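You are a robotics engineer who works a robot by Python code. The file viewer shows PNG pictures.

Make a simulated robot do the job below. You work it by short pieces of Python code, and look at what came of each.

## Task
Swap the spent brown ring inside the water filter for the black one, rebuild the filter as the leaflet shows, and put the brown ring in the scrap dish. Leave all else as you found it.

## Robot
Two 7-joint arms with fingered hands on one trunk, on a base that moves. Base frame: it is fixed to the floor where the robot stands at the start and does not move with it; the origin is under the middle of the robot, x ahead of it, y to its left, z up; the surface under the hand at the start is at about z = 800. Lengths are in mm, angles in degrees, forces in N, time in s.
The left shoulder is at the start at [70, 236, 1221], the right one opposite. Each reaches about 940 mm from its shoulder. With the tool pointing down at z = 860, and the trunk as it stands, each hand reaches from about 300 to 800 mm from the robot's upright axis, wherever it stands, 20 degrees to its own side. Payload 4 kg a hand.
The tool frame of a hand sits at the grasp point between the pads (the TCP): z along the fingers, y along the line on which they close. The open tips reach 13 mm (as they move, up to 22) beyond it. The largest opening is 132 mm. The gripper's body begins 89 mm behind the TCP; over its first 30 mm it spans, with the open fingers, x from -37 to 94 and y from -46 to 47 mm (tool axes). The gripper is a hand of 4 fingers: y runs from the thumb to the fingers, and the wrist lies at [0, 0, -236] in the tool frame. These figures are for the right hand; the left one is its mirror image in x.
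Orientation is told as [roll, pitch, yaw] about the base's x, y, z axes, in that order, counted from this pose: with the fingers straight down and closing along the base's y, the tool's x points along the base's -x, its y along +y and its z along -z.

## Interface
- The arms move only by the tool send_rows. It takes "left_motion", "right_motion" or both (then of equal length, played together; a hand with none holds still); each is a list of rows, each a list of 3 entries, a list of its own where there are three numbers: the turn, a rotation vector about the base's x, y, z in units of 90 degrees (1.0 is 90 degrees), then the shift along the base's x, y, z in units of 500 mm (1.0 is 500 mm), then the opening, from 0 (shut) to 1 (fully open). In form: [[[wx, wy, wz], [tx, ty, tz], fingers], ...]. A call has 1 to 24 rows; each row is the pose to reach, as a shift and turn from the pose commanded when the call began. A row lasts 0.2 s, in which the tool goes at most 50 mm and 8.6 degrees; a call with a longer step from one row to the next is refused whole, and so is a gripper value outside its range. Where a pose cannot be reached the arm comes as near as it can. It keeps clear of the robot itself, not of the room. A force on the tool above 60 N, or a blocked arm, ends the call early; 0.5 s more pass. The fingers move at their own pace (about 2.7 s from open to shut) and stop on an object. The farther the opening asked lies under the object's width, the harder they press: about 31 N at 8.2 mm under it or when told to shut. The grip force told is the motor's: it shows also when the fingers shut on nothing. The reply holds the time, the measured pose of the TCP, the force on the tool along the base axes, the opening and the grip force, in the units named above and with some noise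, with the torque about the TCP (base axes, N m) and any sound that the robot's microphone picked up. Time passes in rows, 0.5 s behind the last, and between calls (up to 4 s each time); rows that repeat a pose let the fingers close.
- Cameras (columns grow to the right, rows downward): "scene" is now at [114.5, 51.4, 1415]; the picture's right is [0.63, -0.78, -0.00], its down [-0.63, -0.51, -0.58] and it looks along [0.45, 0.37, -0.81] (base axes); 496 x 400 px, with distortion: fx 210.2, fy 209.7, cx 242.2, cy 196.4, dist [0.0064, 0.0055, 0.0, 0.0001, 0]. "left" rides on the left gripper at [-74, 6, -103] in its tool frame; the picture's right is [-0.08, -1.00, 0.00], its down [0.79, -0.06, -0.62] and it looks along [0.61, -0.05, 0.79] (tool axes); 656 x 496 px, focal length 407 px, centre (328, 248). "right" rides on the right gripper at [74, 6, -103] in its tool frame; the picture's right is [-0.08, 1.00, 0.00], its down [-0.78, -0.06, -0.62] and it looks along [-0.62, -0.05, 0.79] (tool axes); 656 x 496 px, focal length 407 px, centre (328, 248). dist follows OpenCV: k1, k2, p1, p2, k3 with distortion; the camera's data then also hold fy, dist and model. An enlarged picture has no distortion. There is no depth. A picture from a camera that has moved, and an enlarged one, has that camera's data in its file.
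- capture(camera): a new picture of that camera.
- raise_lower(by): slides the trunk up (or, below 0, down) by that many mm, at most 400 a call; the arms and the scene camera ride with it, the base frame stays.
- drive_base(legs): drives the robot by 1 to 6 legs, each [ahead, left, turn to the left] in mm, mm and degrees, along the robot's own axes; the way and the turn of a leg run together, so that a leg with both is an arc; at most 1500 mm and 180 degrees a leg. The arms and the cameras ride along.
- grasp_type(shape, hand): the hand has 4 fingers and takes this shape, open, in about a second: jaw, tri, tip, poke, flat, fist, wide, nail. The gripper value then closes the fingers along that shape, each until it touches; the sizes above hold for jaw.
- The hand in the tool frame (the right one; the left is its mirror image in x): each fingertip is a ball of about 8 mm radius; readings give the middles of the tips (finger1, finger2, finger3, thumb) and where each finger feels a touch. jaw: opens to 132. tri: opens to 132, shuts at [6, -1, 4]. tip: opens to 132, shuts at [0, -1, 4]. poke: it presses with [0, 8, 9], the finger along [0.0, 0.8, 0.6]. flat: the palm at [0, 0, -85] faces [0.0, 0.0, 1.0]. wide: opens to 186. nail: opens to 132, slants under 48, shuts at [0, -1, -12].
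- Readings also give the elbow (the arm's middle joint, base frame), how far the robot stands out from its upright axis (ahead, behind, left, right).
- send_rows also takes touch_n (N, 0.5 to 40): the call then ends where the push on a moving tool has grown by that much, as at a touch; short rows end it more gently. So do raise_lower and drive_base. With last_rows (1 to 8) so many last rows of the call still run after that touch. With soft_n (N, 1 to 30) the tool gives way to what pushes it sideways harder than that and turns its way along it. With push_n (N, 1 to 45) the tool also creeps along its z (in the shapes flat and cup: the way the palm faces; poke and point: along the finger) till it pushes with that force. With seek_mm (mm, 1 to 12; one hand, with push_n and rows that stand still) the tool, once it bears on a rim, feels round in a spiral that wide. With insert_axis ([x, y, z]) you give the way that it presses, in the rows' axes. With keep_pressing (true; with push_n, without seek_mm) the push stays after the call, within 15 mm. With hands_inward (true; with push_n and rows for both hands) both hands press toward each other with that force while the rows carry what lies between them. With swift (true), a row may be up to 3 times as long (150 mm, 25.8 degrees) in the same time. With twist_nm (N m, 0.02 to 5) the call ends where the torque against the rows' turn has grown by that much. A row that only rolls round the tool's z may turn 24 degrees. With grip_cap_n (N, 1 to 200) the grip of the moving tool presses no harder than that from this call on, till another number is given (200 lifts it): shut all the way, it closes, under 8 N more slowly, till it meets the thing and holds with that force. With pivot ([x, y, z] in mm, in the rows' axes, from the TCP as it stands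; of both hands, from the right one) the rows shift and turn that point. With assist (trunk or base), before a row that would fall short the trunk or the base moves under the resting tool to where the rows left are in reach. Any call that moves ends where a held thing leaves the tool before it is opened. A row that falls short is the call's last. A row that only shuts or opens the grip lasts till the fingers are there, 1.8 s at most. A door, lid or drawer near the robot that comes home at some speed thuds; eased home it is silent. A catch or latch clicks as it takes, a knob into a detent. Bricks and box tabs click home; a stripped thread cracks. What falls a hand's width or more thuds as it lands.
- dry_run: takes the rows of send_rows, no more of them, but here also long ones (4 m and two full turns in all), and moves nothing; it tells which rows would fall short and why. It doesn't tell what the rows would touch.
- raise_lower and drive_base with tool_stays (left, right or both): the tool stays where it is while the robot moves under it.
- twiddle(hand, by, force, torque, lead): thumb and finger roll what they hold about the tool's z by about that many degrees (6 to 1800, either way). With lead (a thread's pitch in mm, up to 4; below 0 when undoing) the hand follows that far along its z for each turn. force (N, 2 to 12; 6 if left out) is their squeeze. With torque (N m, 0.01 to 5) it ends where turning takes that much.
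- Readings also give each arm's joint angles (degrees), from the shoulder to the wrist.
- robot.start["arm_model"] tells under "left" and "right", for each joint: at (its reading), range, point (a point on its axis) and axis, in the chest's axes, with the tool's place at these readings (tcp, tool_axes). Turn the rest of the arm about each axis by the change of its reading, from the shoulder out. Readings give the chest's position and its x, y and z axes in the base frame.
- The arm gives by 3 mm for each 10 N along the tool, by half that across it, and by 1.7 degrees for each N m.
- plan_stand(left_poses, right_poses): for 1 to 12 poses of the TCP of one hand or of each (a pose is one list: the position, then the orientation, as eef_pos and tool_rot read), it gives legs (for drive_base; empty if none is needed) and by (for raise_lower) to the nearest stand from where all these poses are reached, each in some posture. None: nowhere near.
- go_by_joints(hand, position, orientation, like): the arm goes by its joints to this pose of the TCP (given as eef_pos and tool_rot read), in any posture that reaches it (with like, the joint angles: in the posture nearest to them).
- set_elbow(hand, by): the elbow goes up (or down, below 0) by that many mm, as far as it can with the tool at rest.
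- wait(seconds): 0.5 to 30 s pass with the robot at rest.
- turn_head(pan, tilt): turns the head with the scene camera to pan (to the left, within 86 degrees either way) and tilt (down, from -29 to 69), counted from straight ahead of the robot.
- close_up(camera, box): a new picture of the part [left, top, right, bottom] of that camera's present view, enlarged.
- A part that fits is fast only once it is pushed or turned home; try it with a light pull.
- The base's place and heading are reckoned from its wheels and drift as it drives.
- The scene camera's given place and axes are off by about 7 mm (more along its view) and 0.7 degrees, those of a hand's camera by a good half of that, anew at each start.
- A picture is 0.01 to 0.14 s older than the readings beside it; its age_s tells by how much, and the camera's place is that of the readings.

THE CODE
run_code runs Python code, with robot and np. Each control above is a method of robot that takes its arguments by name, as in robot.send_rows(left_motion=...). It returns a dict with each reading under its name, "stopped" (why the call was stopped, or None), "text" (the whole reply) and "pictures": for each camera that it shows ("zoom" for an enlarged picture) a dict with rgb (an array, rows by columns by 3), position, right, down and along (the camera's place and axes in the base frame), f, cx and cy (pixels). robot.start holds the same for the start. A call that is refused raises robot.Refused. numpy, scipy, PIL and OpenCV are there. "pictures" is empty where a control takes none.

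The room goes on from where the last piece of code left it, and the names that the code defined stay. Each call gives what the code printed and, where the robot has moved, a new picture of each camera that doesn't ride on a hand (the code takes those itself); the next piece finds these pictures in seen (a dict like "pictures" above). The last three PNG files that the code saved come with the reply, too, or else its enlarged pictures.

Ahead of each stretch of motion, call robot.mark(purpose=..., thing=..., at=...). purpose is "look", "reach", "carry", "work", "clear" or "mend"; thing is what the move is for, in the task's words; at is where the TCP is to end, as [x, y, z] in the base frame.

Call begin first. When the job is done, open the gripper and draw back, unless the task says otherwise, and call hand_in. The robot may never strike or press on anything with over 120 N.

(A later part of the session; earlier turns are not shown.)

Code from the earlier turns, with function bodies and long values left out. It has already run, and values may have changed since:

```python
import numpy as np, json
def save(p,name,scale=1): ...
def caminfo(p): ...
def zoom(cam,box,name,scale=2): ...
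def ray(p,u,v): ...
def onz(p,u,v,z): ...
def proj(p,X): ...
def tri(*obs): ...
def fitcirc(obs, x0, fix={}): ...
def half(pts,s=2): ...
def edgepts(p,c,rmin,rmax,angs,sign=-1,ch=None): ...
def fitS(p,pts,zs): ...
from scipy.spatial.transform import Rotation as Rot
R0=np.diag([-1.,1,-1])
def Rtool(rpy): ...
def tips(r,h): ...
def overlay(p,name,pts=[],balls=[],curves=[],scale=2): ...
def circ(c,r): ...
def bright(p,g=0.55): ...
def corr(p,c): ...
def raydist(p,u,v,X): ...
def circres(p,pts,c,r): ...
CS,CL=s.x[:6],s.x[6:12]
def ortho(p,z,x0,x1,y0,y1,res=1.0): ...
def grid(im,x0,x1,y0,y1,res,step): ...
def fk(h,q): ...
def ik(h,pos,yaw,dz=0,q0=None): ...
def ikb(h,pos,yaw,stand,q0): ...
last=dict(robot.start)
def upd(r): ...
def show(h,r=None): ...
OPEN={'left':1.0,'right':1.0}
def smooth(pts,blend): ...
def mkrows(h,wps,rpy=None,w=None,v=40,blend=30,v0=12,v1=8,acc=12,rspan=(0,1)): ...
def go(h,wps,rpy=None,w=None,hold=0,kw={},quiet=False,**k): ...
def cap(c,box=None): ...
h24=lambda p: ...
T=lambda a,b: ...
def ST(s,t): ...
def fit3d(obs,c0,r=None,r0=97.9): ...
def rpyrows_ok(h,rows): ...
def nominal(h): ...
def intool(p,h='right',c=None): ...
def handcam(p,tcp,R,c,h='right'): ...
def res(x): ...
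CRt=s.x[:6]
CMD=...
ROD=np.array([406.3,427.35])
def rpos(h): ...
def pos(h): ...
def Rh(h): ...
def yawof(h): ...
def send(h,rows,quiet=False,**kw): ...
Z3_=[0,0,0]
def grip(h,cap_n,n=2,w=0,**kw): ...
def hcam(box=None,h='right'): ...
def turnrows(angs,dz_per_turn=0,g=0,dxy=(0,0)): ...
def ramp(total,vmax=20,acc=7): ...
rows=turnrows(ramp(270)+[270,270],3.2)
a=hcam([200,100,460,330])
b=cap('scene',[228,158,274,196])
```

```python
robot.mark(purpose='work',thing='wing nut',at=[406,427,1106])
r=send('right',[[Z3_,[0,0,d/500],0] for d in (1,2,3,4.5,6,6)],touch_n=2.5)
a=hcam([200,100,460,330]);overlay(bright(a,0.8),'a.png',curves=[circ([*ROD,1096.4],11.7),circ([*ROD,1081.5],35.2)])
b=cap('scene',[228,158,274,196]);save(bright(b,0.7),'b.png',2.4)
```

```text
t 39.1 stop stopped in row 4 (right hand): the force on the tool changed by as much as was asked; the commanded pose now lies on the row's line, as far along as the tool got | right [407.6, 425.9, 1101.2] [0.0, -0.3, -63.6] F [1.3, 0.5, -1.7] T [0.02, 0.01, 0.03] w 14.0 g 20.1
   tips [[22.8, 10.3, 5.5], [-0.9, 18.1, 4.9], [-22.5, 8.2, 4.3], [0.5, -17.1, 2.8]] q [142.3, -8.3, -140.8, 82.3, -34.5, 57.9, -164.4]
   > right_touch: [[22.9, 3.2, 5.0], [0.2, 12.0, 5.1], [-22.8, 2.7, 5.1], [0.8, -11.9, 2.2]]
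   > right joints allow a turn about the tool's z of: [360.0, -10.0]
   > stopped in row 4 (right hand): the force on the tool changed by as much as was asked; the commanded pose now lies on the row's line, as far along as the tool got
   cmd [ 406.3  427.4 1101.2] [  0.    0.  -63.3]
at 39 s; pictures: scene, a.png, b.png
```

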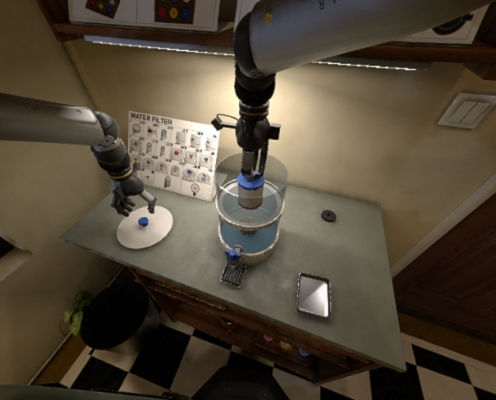

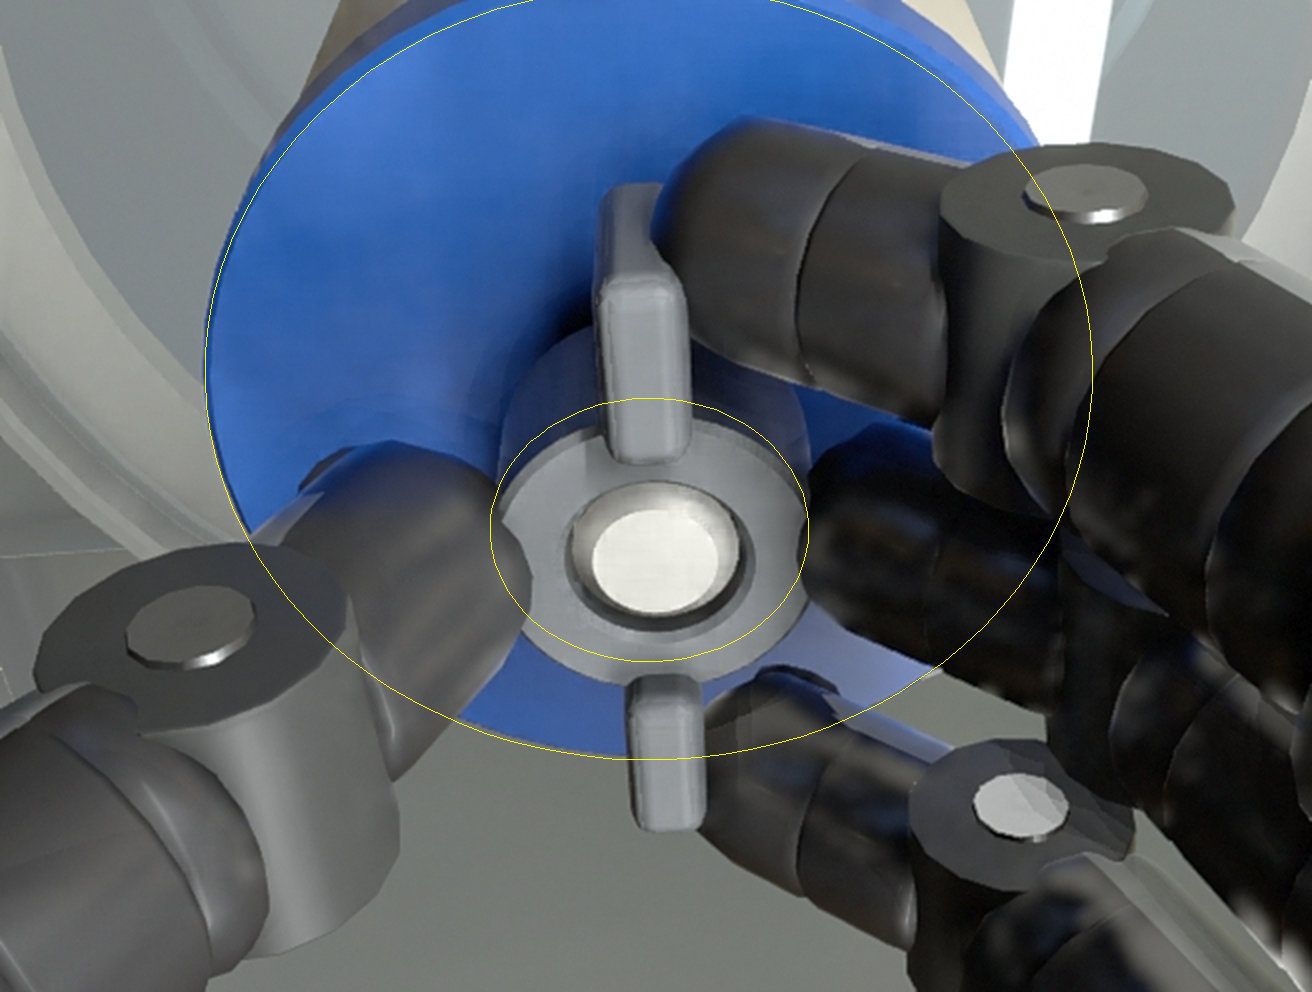

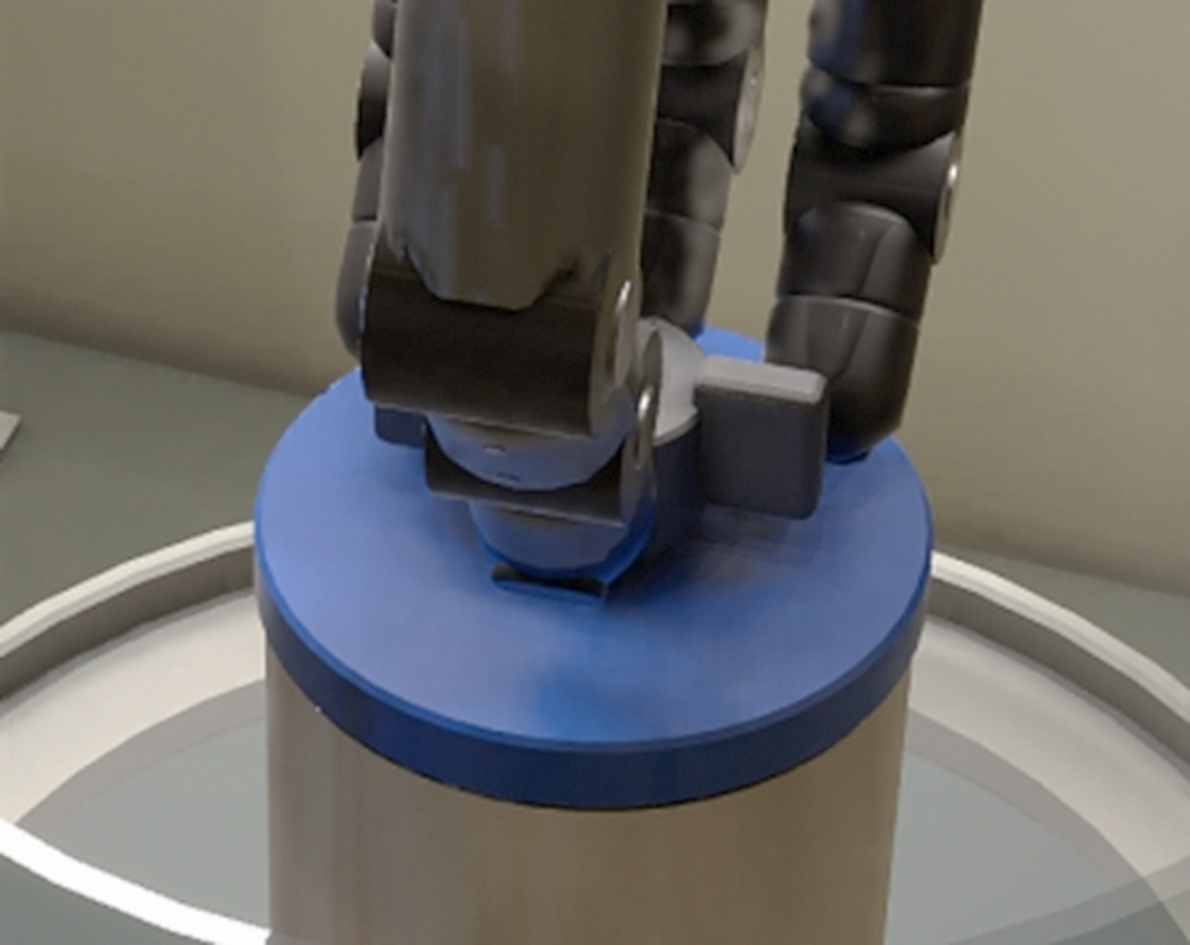

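```python
CMD['right'][0]=np.array([407.2,426.0,1101.1]);ROD=np.array([407.0,425.9])
def back(total,dz=0,w=58,dxy=(0,0)):
    g=w/132;an=ramp(total,23.5,8)
    rows=[[Z3_,Z3_,g]]*3+[[[0,0,a/90],[dxy[0]*a/total/500,dxy[1]*a/total/500,dz*a/total/500],g] for a in an]
    return rows
robot.mark(purpose='work',thing='wing nut',at=[407,426,1104])
rows=back(-360,dz=-0.8,dxy=(0.1,0.05));print(len(rows),robot.dry_run(right_motion=rows)['text'].split('\n')[0])
r=send('right',rows)
a=hcam([200,100,460,330]);overlay(bright(a,0.8),'a.png',curves=[circ([*ROD,1099.4],11.7),circ([*ROD,1081.5],35.2)])
```

```text
21 every row is in reach
t 45.0 stop None | right [407.9, 426.2, 1100.6] [0.1, -0.3, -63.6] F [0.4, 0.4, 0.5] T [0.04, 0.0, 0.02] w 57.9 g 0.2
   tips [[23.1, 36.2, 4.9], [-0.4, 38.2, 4.9], [-22.5, 35.6, 4.9], [-0.2, -39.2, 2.7]] q [127.3, -2.0, -116.1, 72.4, -76.5, 43.2, 170.2]
   > right joints allow a turn about the tool's z of: [0.0, -360.0]
   cmd [ 407.3  426.  1100.3] [  0.    0.  -63.3]
at 45 s; pictures: scene, a.png
```

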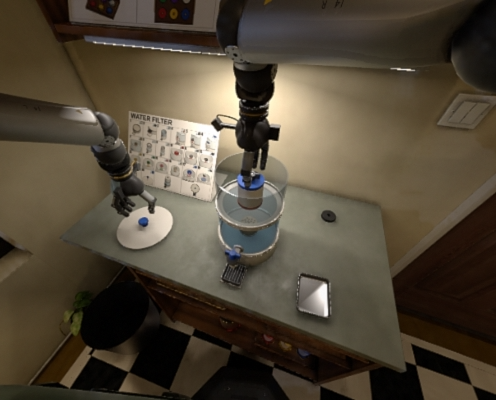

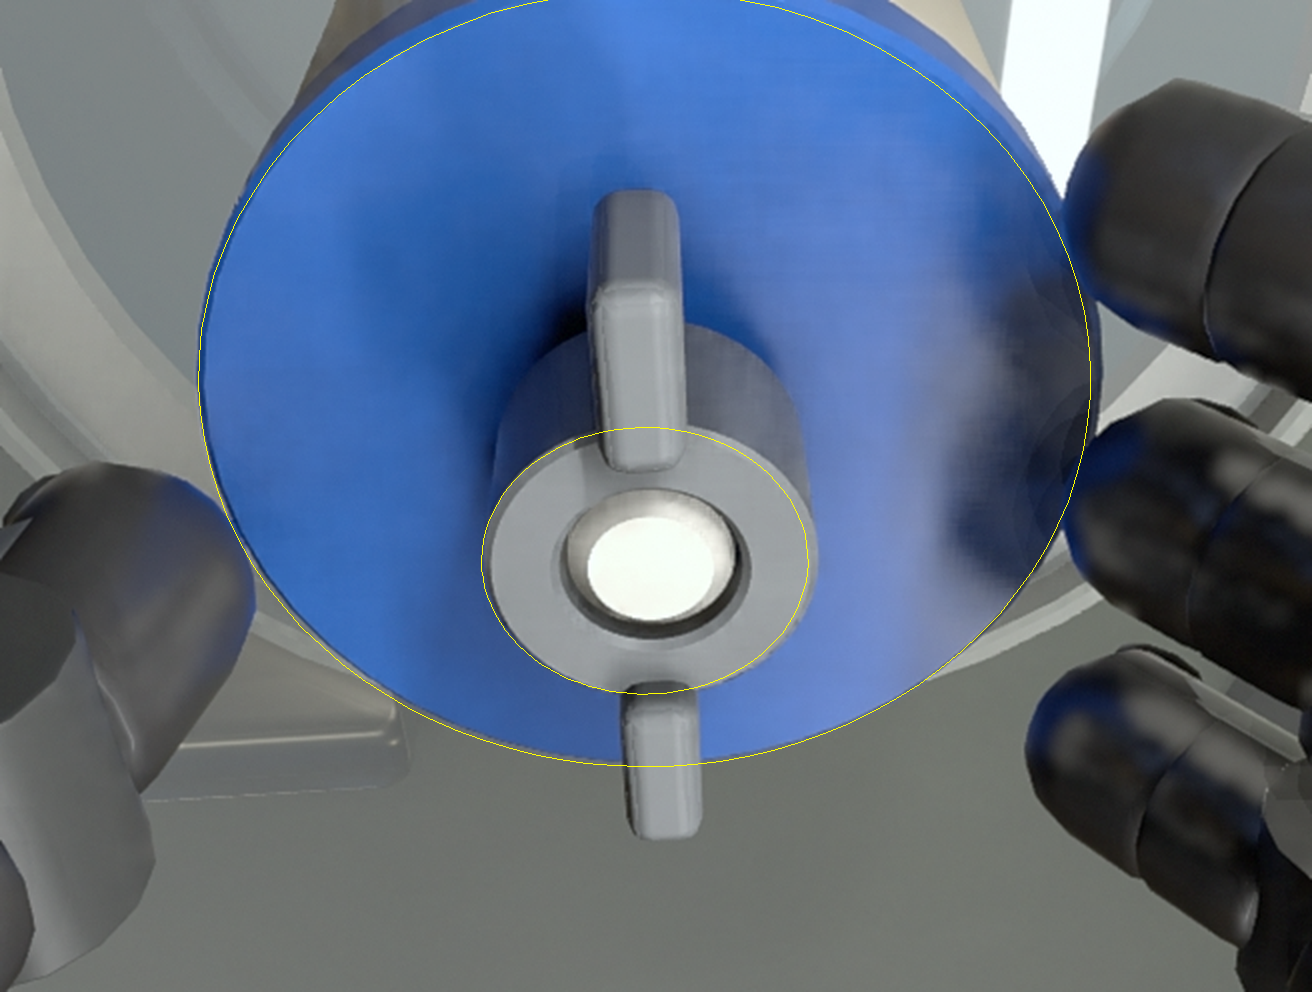

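```python
ROD=np.array([407.4,426.1])
grip('right',20,2,quiet=True);print(last['right_touch'] if 'right_touch' in last else None)
rows=turnrows(ramp(360,22,7)+[360]*3,3.7);print(len(rows))
r=send('right',rows,twist_nm=0.8)
a=hcam([200,100,460,330]);overlay(bright(a,0.8),'a.png',curves=[circ([*ROD,1102.4],11.7),circ([*ROD,1081.5],35.2)])
b=cap('scene',[228,158,274,196]);save(bright(b,0.7),'b.png',2.4)
```

```text
[[23.3, 3.6, 5.1], [-1.0, 11.9, 5.4], [-22.8, 2.2, 5.9], [1.1, -11.8, 3.3]]
22
t 52.3 stop None | right [407.1, 425.4, 1103.0] [0.1, -0.2, -63.4] F [-0.1, -0.8, -1.8] T [0.02, -0.02, -0.01] w 14.3 g 15.2
   tips [[23.1, 11.1, 5.2], [0.7, 18.7, 4.7], [-22.8, 6.5, 4.8], [-0.4, -19.2, 3.0]] q [142.5, -8.3, -141.0, 82.1, -34.2, 58.2, -164.5]
   > left_mean force: [0.1, 0.12, 0.03]
   > right_mean force: [0.25, -1.23, -0.64]
   > right_touch: [[23.0, 4.7, 5.5], [0.0, 11.7, 5.3], [-23.3, 0.6, 4.2], [0.7, -12.4, 4.1]]
   > right joints allow a turn about the tool's z of: [360.0, -10.0]
   cmd [ 407.3  426.  1104. ] [  0.    0.  -63.3]
at 52 s; pictures: scene, a.png, b.png
```

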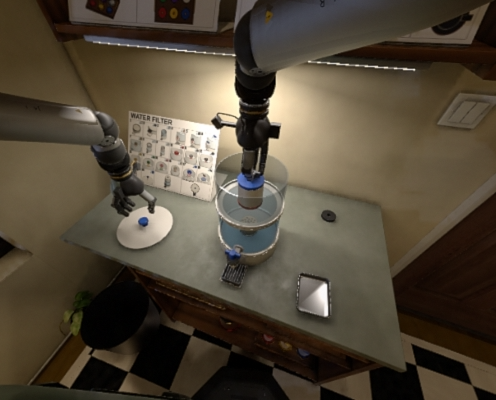

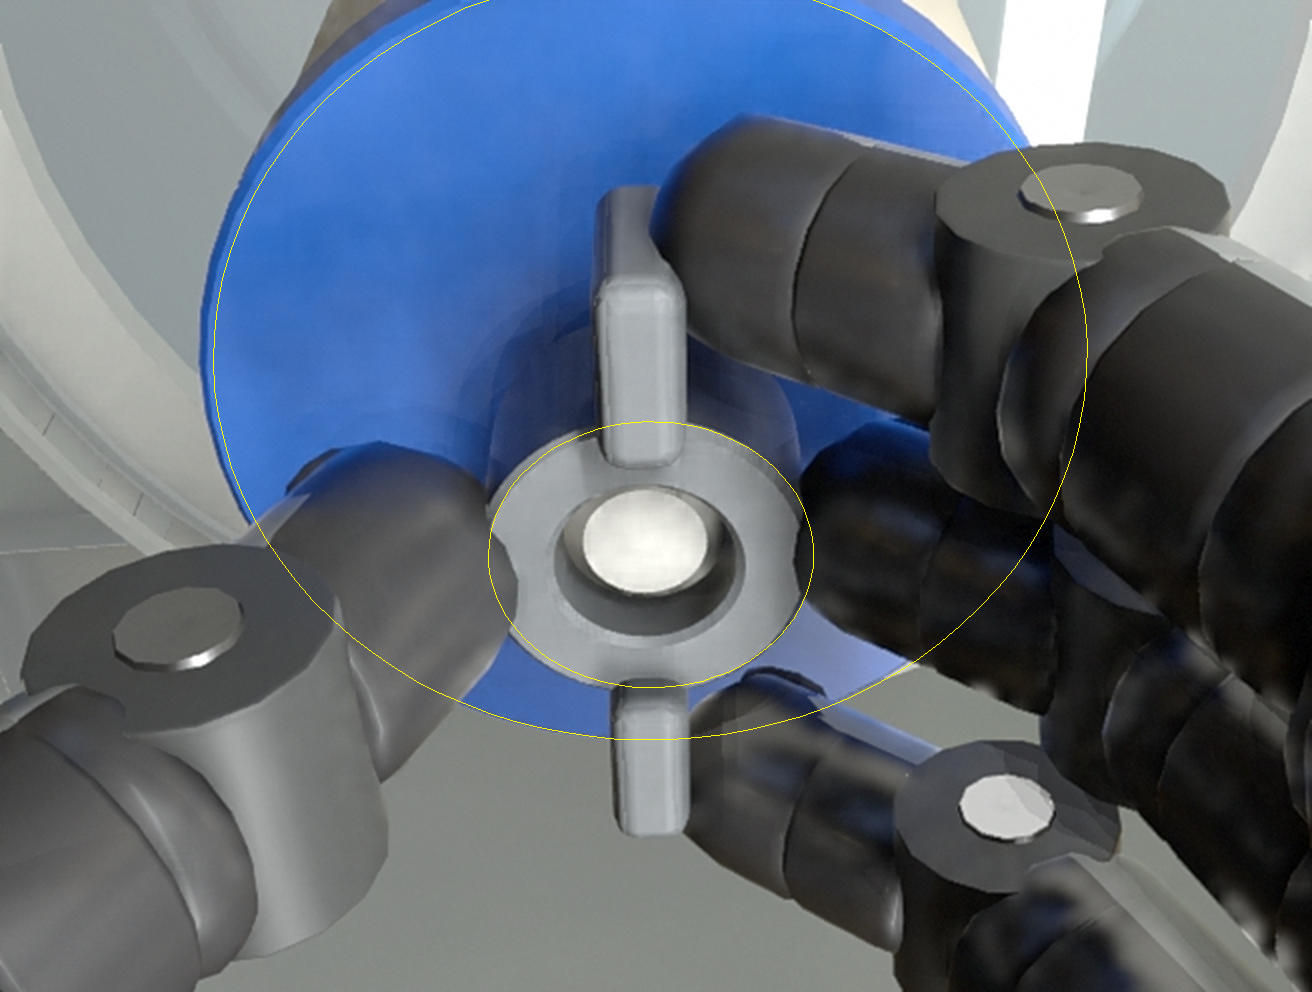

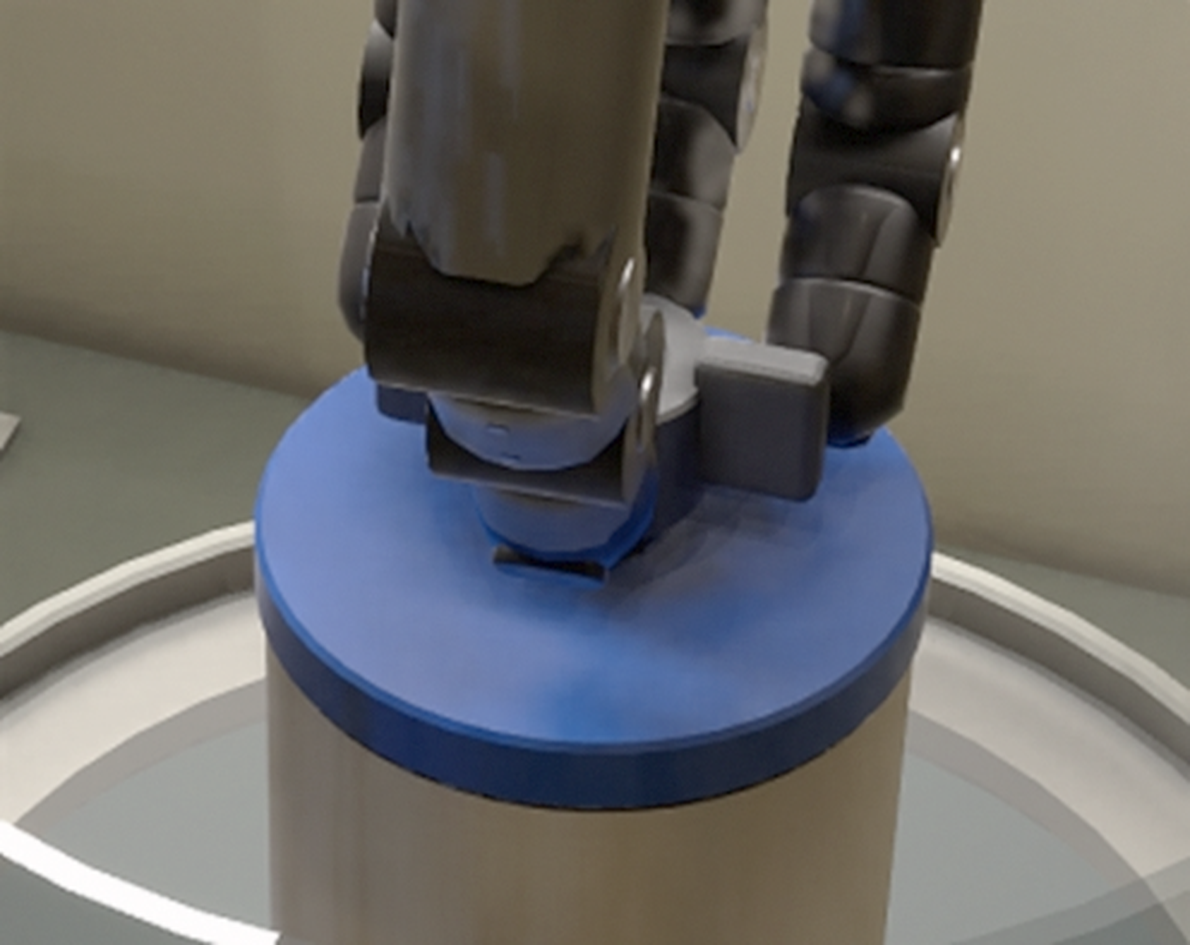

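```python
robot.mark(purpose='work',thing='wing nut',at=[407,426,1124])
r=send('right',[[Z3_,[0,0,d/500],0] for d in (1,2,3.5,5.5,8,12,16,20)],touch_n=3)
a=hcam([200,100,460,330]);overlay(bright(a,0.8),'a.png',curves=[circ([*ROD,1102.4],11.7),circ([*ROD,1081.5],35.2)])
b=cap('scene',[228,153,274,191]);save(bright(b,0.7),'b.png',2.4)
```

```text
t 53.5 stop stopped in row 3 (right hand): the force on the tool changed by as much as was asked; the commanded pose now lies on the row's line, as far along as the tool got | right [406.5, 425.9, 1104.3] [0.1, -0.2, -63.4] F [0.3, -0.9, -1.8] T [0.01, -0.03, -0.01] w 14.3 g 20.1
   tips [[23.1, 11.1, 5.2], [0.1, 18.3, 3.5], [-22.8, 6.5, 4.8], [-0.4, -19.2, 3.0]] q [142.6, -8.4, -140.9, 82.2, -34.2, 58.1, -164.4]
   > right_touch: [[23.0, 4.1, 5.8], [0.1, 11.9, 3.7], [-23.6, 0.2, 5.4], [0.3, -11.8, 2.6]]
   > right joints allow a turn about the tool's z of: [360.0, -10.0]
   > stopped in row 3 (right hand): the force on the tool changed by as much as was asked; the commanded pose now lies on the row's line, as far along as the tool got
   cmd [ 407.3  426.  1104.3] [  0.    0.  -63.3]
at 53 s; pictures: scene, a.png, b.png
```

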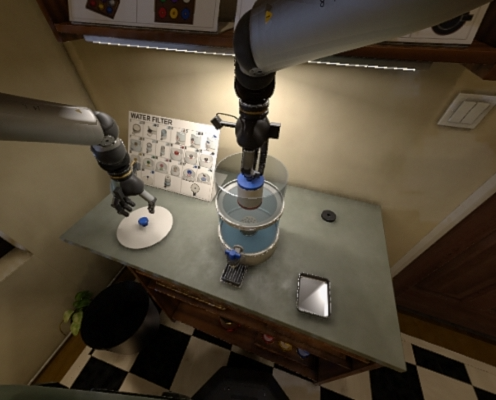

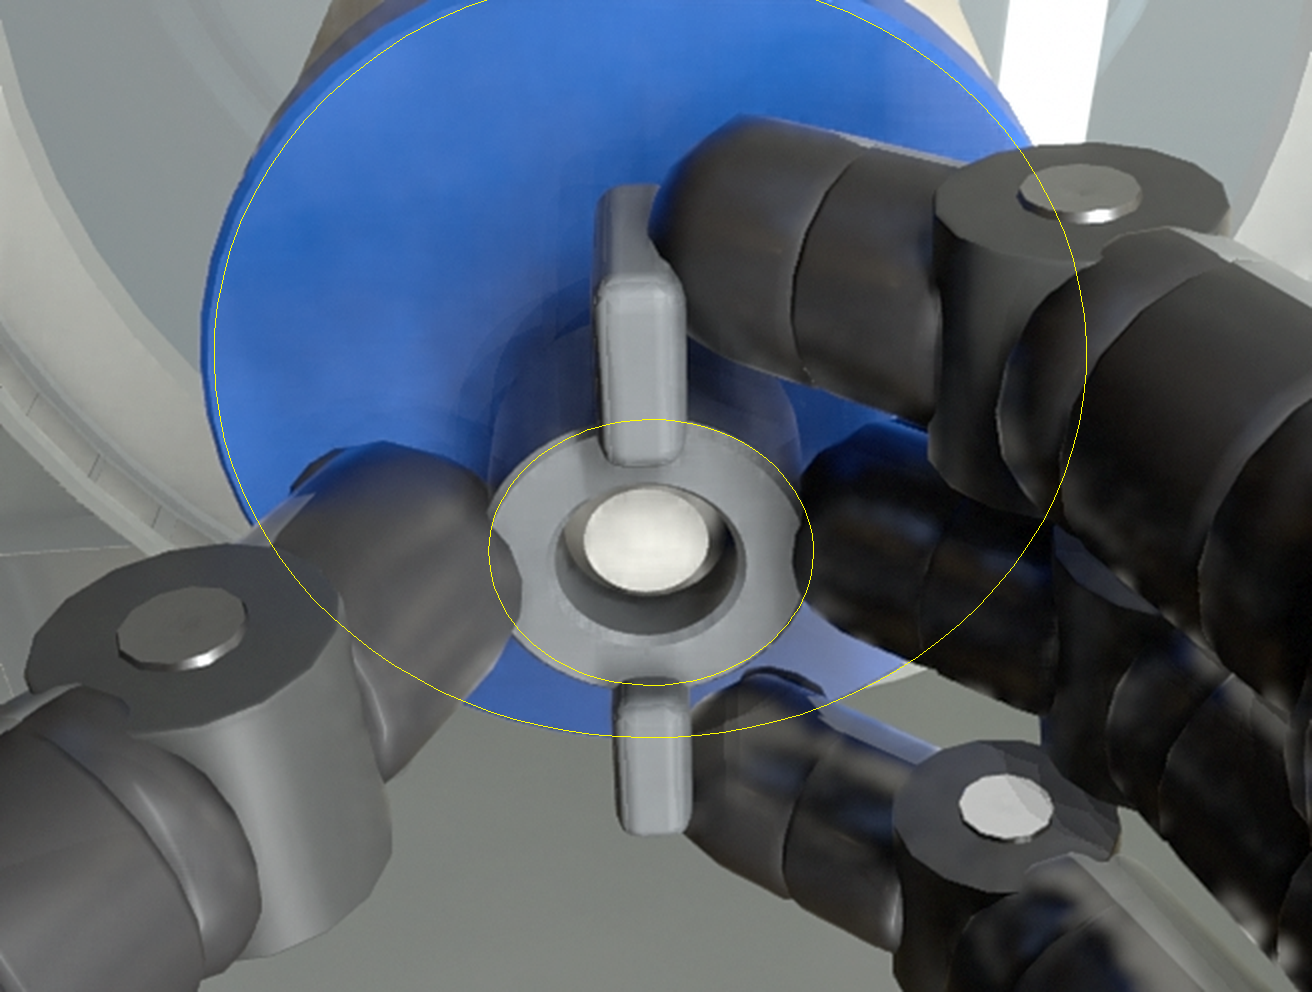

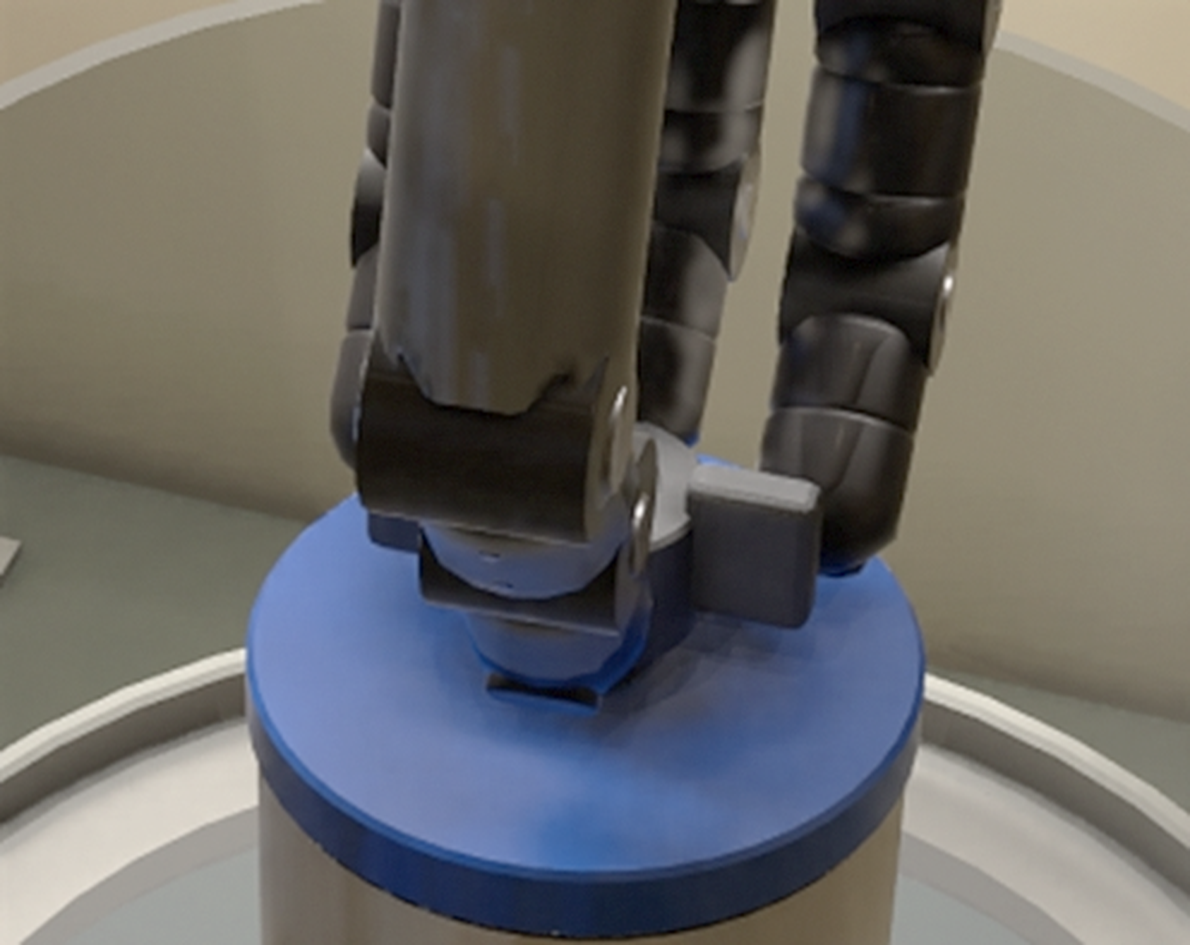

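```python
def stroke(rise=4.4,dz=-1.0):
    robot.mark(purpose='work',thing='wing nut',at=[407,426,float(pos('right')[2]+3)])
    r=send('right',back(-360,dz=dz),quiet=True);assert not r['stopped'],r['stopped']
    a=hcam([200,100,460,330]);overlay(bright(a,0.8),'c.png',curves=[circ([*ROD,1081.5],35.2)],scale=1.5)
    grip('right',20,2,quiet=True);print(last.get('right_touch'))
    rows=turnrows(ramp(360,22,7)+[360]*3,rise)
    r=send('right',rows,twist_nm=0.8)
    a=hcam([200,100,460,330]);overlay(bright(a,0.8),'a.png',curves=[circ([*ROD,1081.5],35.2)],scale=1.5)
    b=cap('scene',[228,153,274,191]);save(bright(b,0.7),'b.png',2)
stroke()
```

```text
[[24.2, 3.3, 5.1], None, [-23.3, 0.6, 6.0], [0.7, -12.9, 4.2]]
t 66.2 stop None | right [406.7, 425.4, 1105.4] [0.2, -0.2, -63.4] F [1.1, 0.9, -2.7] T [0.04, -0.05, -0.03] w 13.4 g 20.0
   tips [[22.5, 10.3, 6.8], [0.0, 17.3, 5.6], [-23.1, 6.8, 4.5], [-0.4, -18.2, 2.9]] q [143.0, -8.5, -141.1, 82.3, -33.9, 58.5, -164.0]
   > left_mean force: [-0.01, 0.33, 0.14]
   > right_mean force: [0.68, 0.42, -2.82]
   > right_touch: [[24.6, 5.1, 6.8], [0.2, 12.0, 4.6], [-21.6, 1.2, 5.6], [2.0, -12.2, 2.6]]
   > right joints allow a turn about the tool's z of: [360.0, -10.0]
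   cmd [ 407.3  426.  1107.7] [  0.    0.  -63.3]
at 66 s; pictures: scene, c.png, a.png, b.png
```

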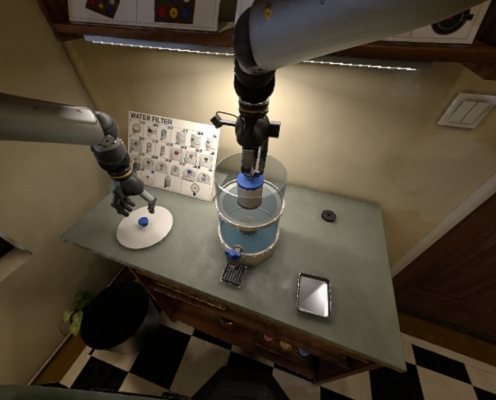

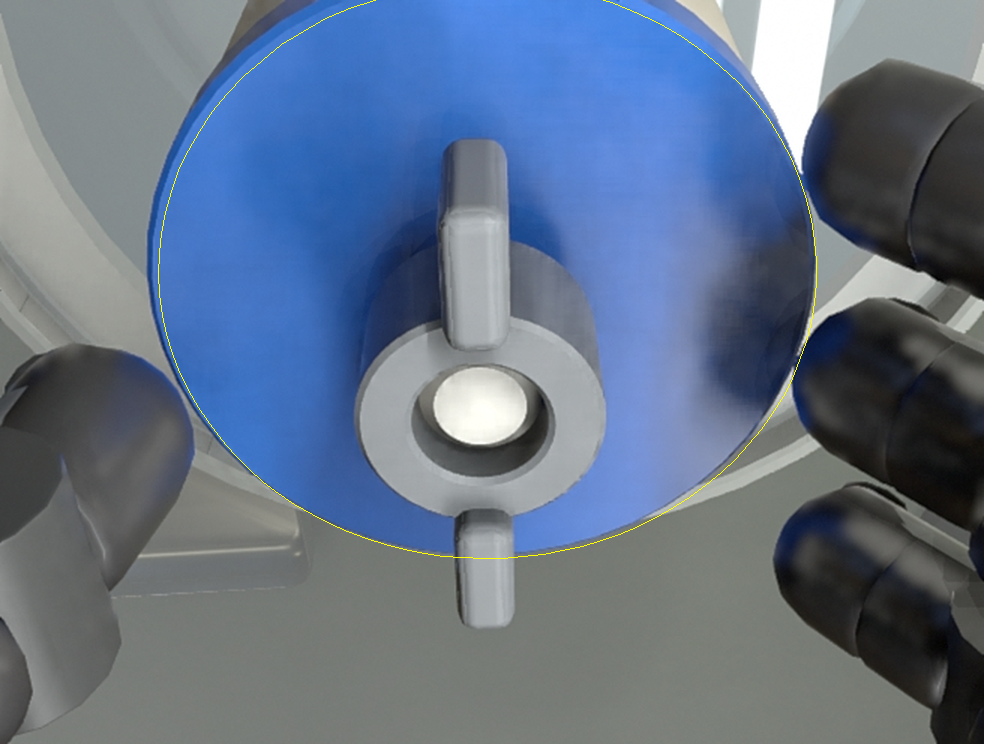

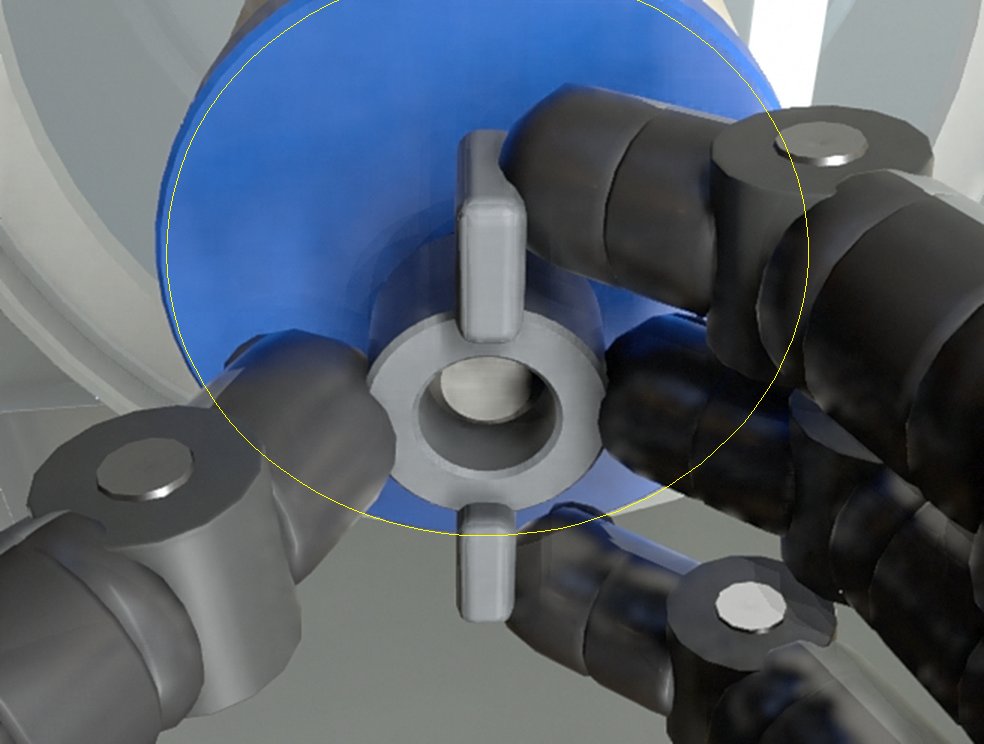

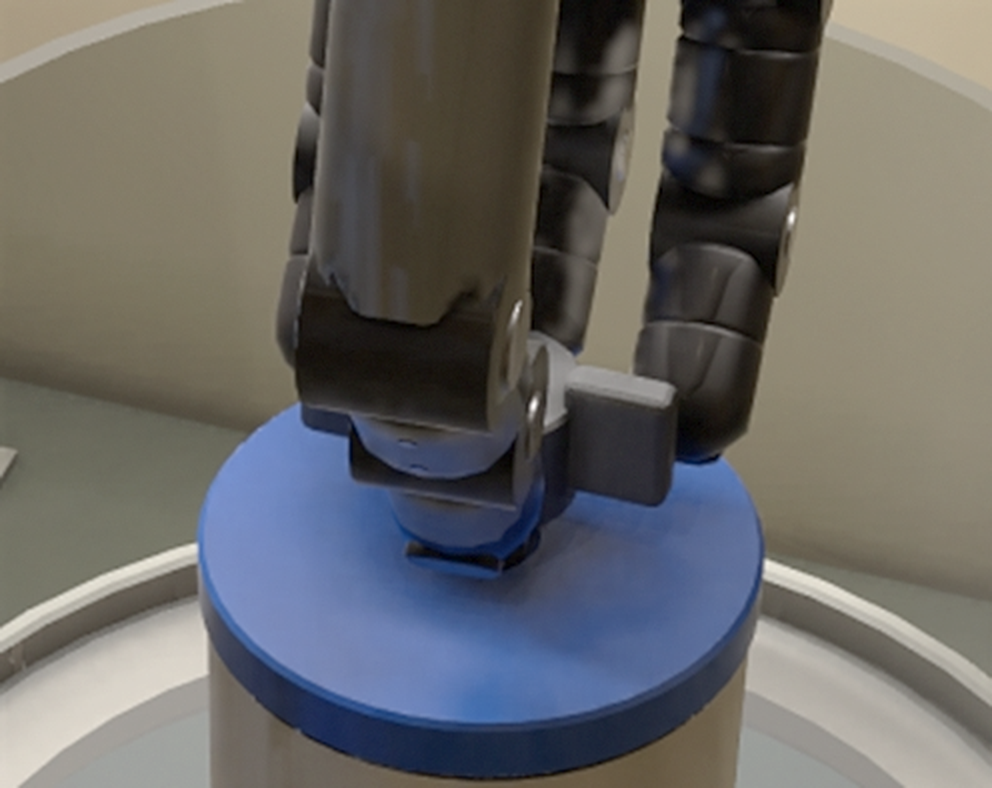

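```python
stroke(rise=4.2,dz=-1.6)
```

```text
[[23.9, 4.9, 5.3], [-0.2, 11.8, 6.2], [-21.7, 0.5, 6.0], [2.5, -11.4, 3.1]]
t 78.9 stop None | right [406.6, 426.1, 1110.3] [0.1, -0.3, -63.3] F [0.7, -0.9, -0.1] T [-0.03, 0.0, 0.03] w 12.7 g 19.9
   tips [[22.7, 10.8, 7.5], [-0.5, 16.9, 5.3], [-22.9, 7.4, 4.8], [0.4, -18.7, 3.4]] q [143.9, -9.3, -142.9, 82.0, -30.5, 59.9, -162.4]
   > left_mean force: [-0.08, 0.08, 0.27]
   > right_mean force: [1.38, -0.68, 0.16]
   > right_touch: [[23.7, 4.6, 7.0], [1.0, 11.5, 5.3], [-21.9, 0.8, 4.5], [2.3, -12.4, 3.4]]
   > right joints allow a turn about the tool's z of: [360.0, -10.0]
   cmd [ 407.3  426.  1110.3] [  0.    0.  -63.3]
at 79 s; pictures: scene, c.png, a.png, b.png
```

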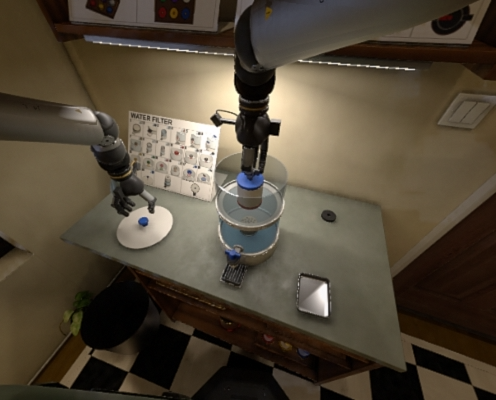

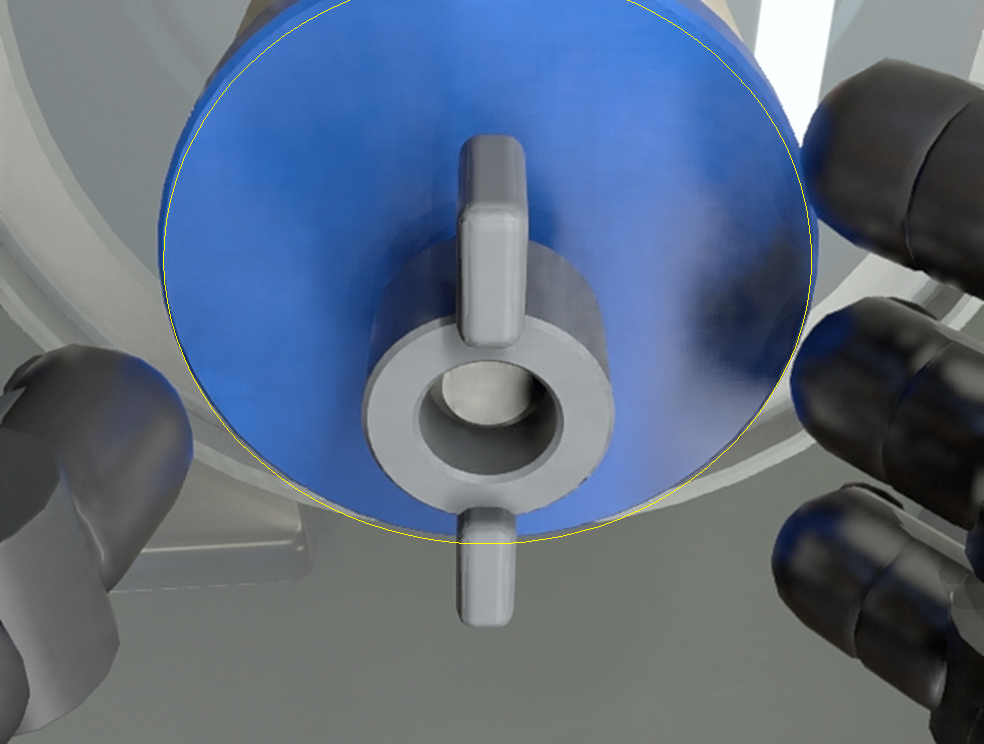

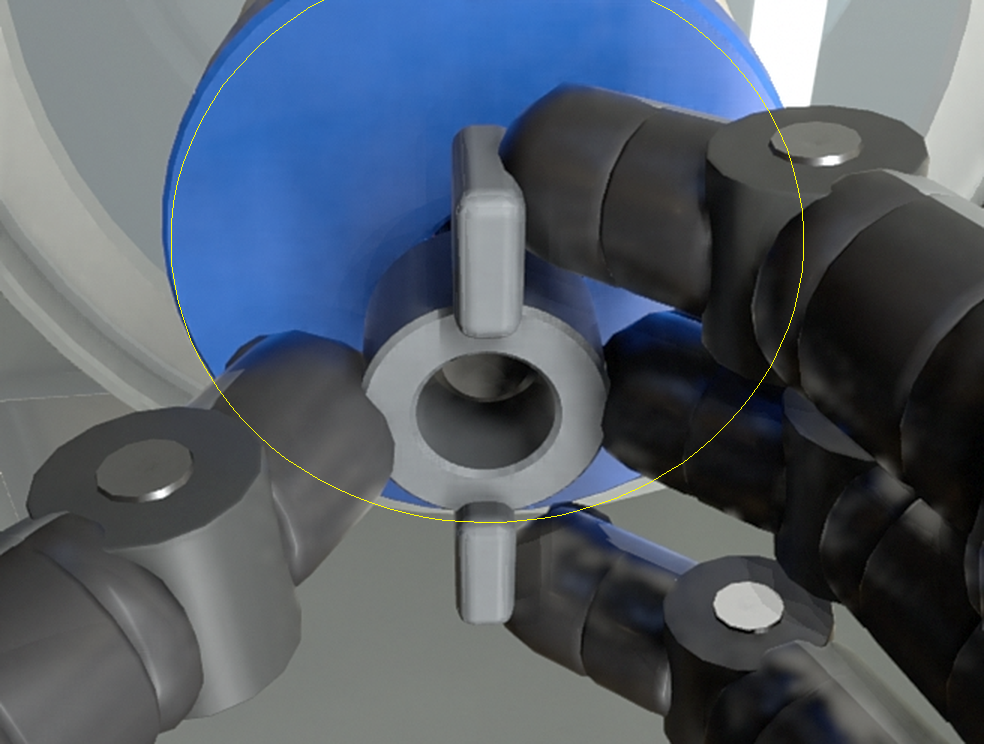

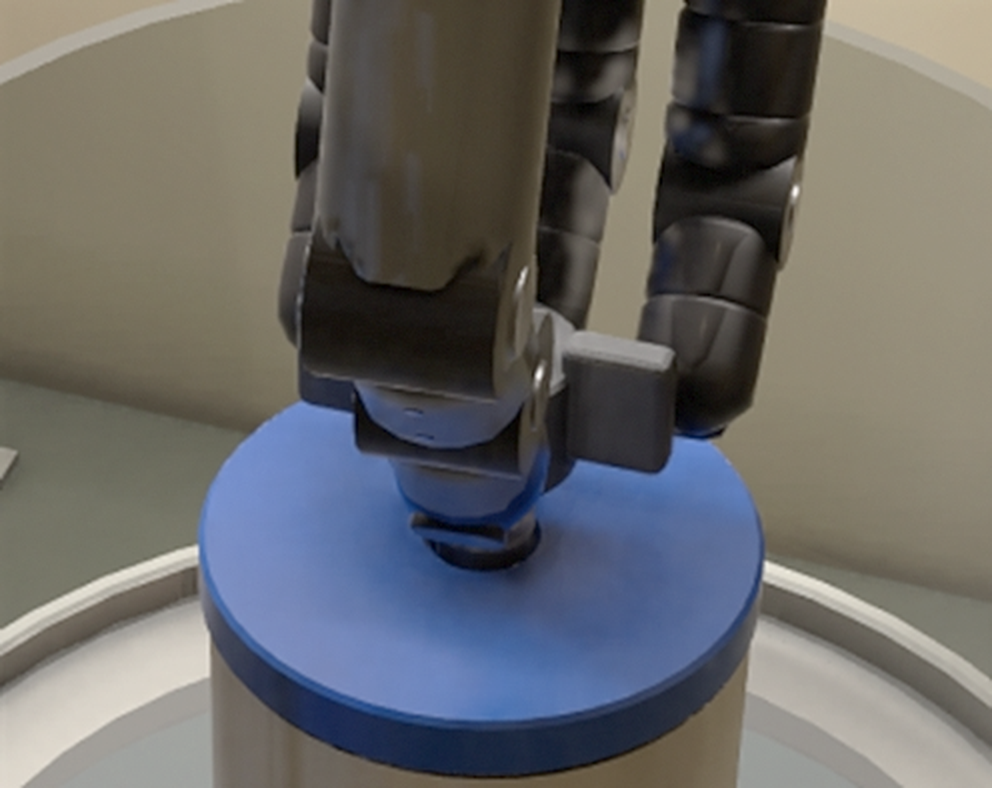

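```python
SPOT=dict(nut=ST(570,-140),blue=ST(388,-130),sleeve=ST(485,-130),r1=ST(560,-45),r2=ST(602,50),r3=ST(532,50))
robot.mark(purpose='carry',thing='wing nut',at=[*SPOT['nut'].round(0),817])
r=send('right',[[Z3_,[0,0,d/500],0] for d in (2,5,9,14,19,24)],touch_n=3)
a=hcam([200,60,460,300]);overlay(bright(a,0.8),'a.png',curves=[circ([*ROD,1081.5],35.2),circ([*ROD,1099],4.5)]);nutheld=a
b=cap('scene',[222,146,280,191]);save(bright(b,0.7),'b.png',2)
```

```text
t 80.6 stop None | right [407.0, 426.1, 1133.3] [0.0, -0.3, -63.4] F [0.5, 0.4, -1.0] T [0.0, -0.06, -0.02] w 12.7 g 19.8
   tips [[22.7, 10.8, 7.5], [-0.5, 16.9, 5.3], [-22.9, 7.4, 4.8], [0.4, -18.7, 3.4]] q [145.8, -9.6, -143.3, 80.3, -30.6, 63.2, -163.0]
   > right_touch: [[22.6, 4.9, 4.9], [0.9, 11.7, 5.2], [-21.6, 1.1, 4.1], [2.4, -11.9, 2.9]]
   > right joints allow a turn about the tool's z of: [360.0, -10.0]
   cmd [ 407.3  426.  1134.3] [  0.    0.  -63.3]
at 81 s; pictures: scene, a.png, b.png
```

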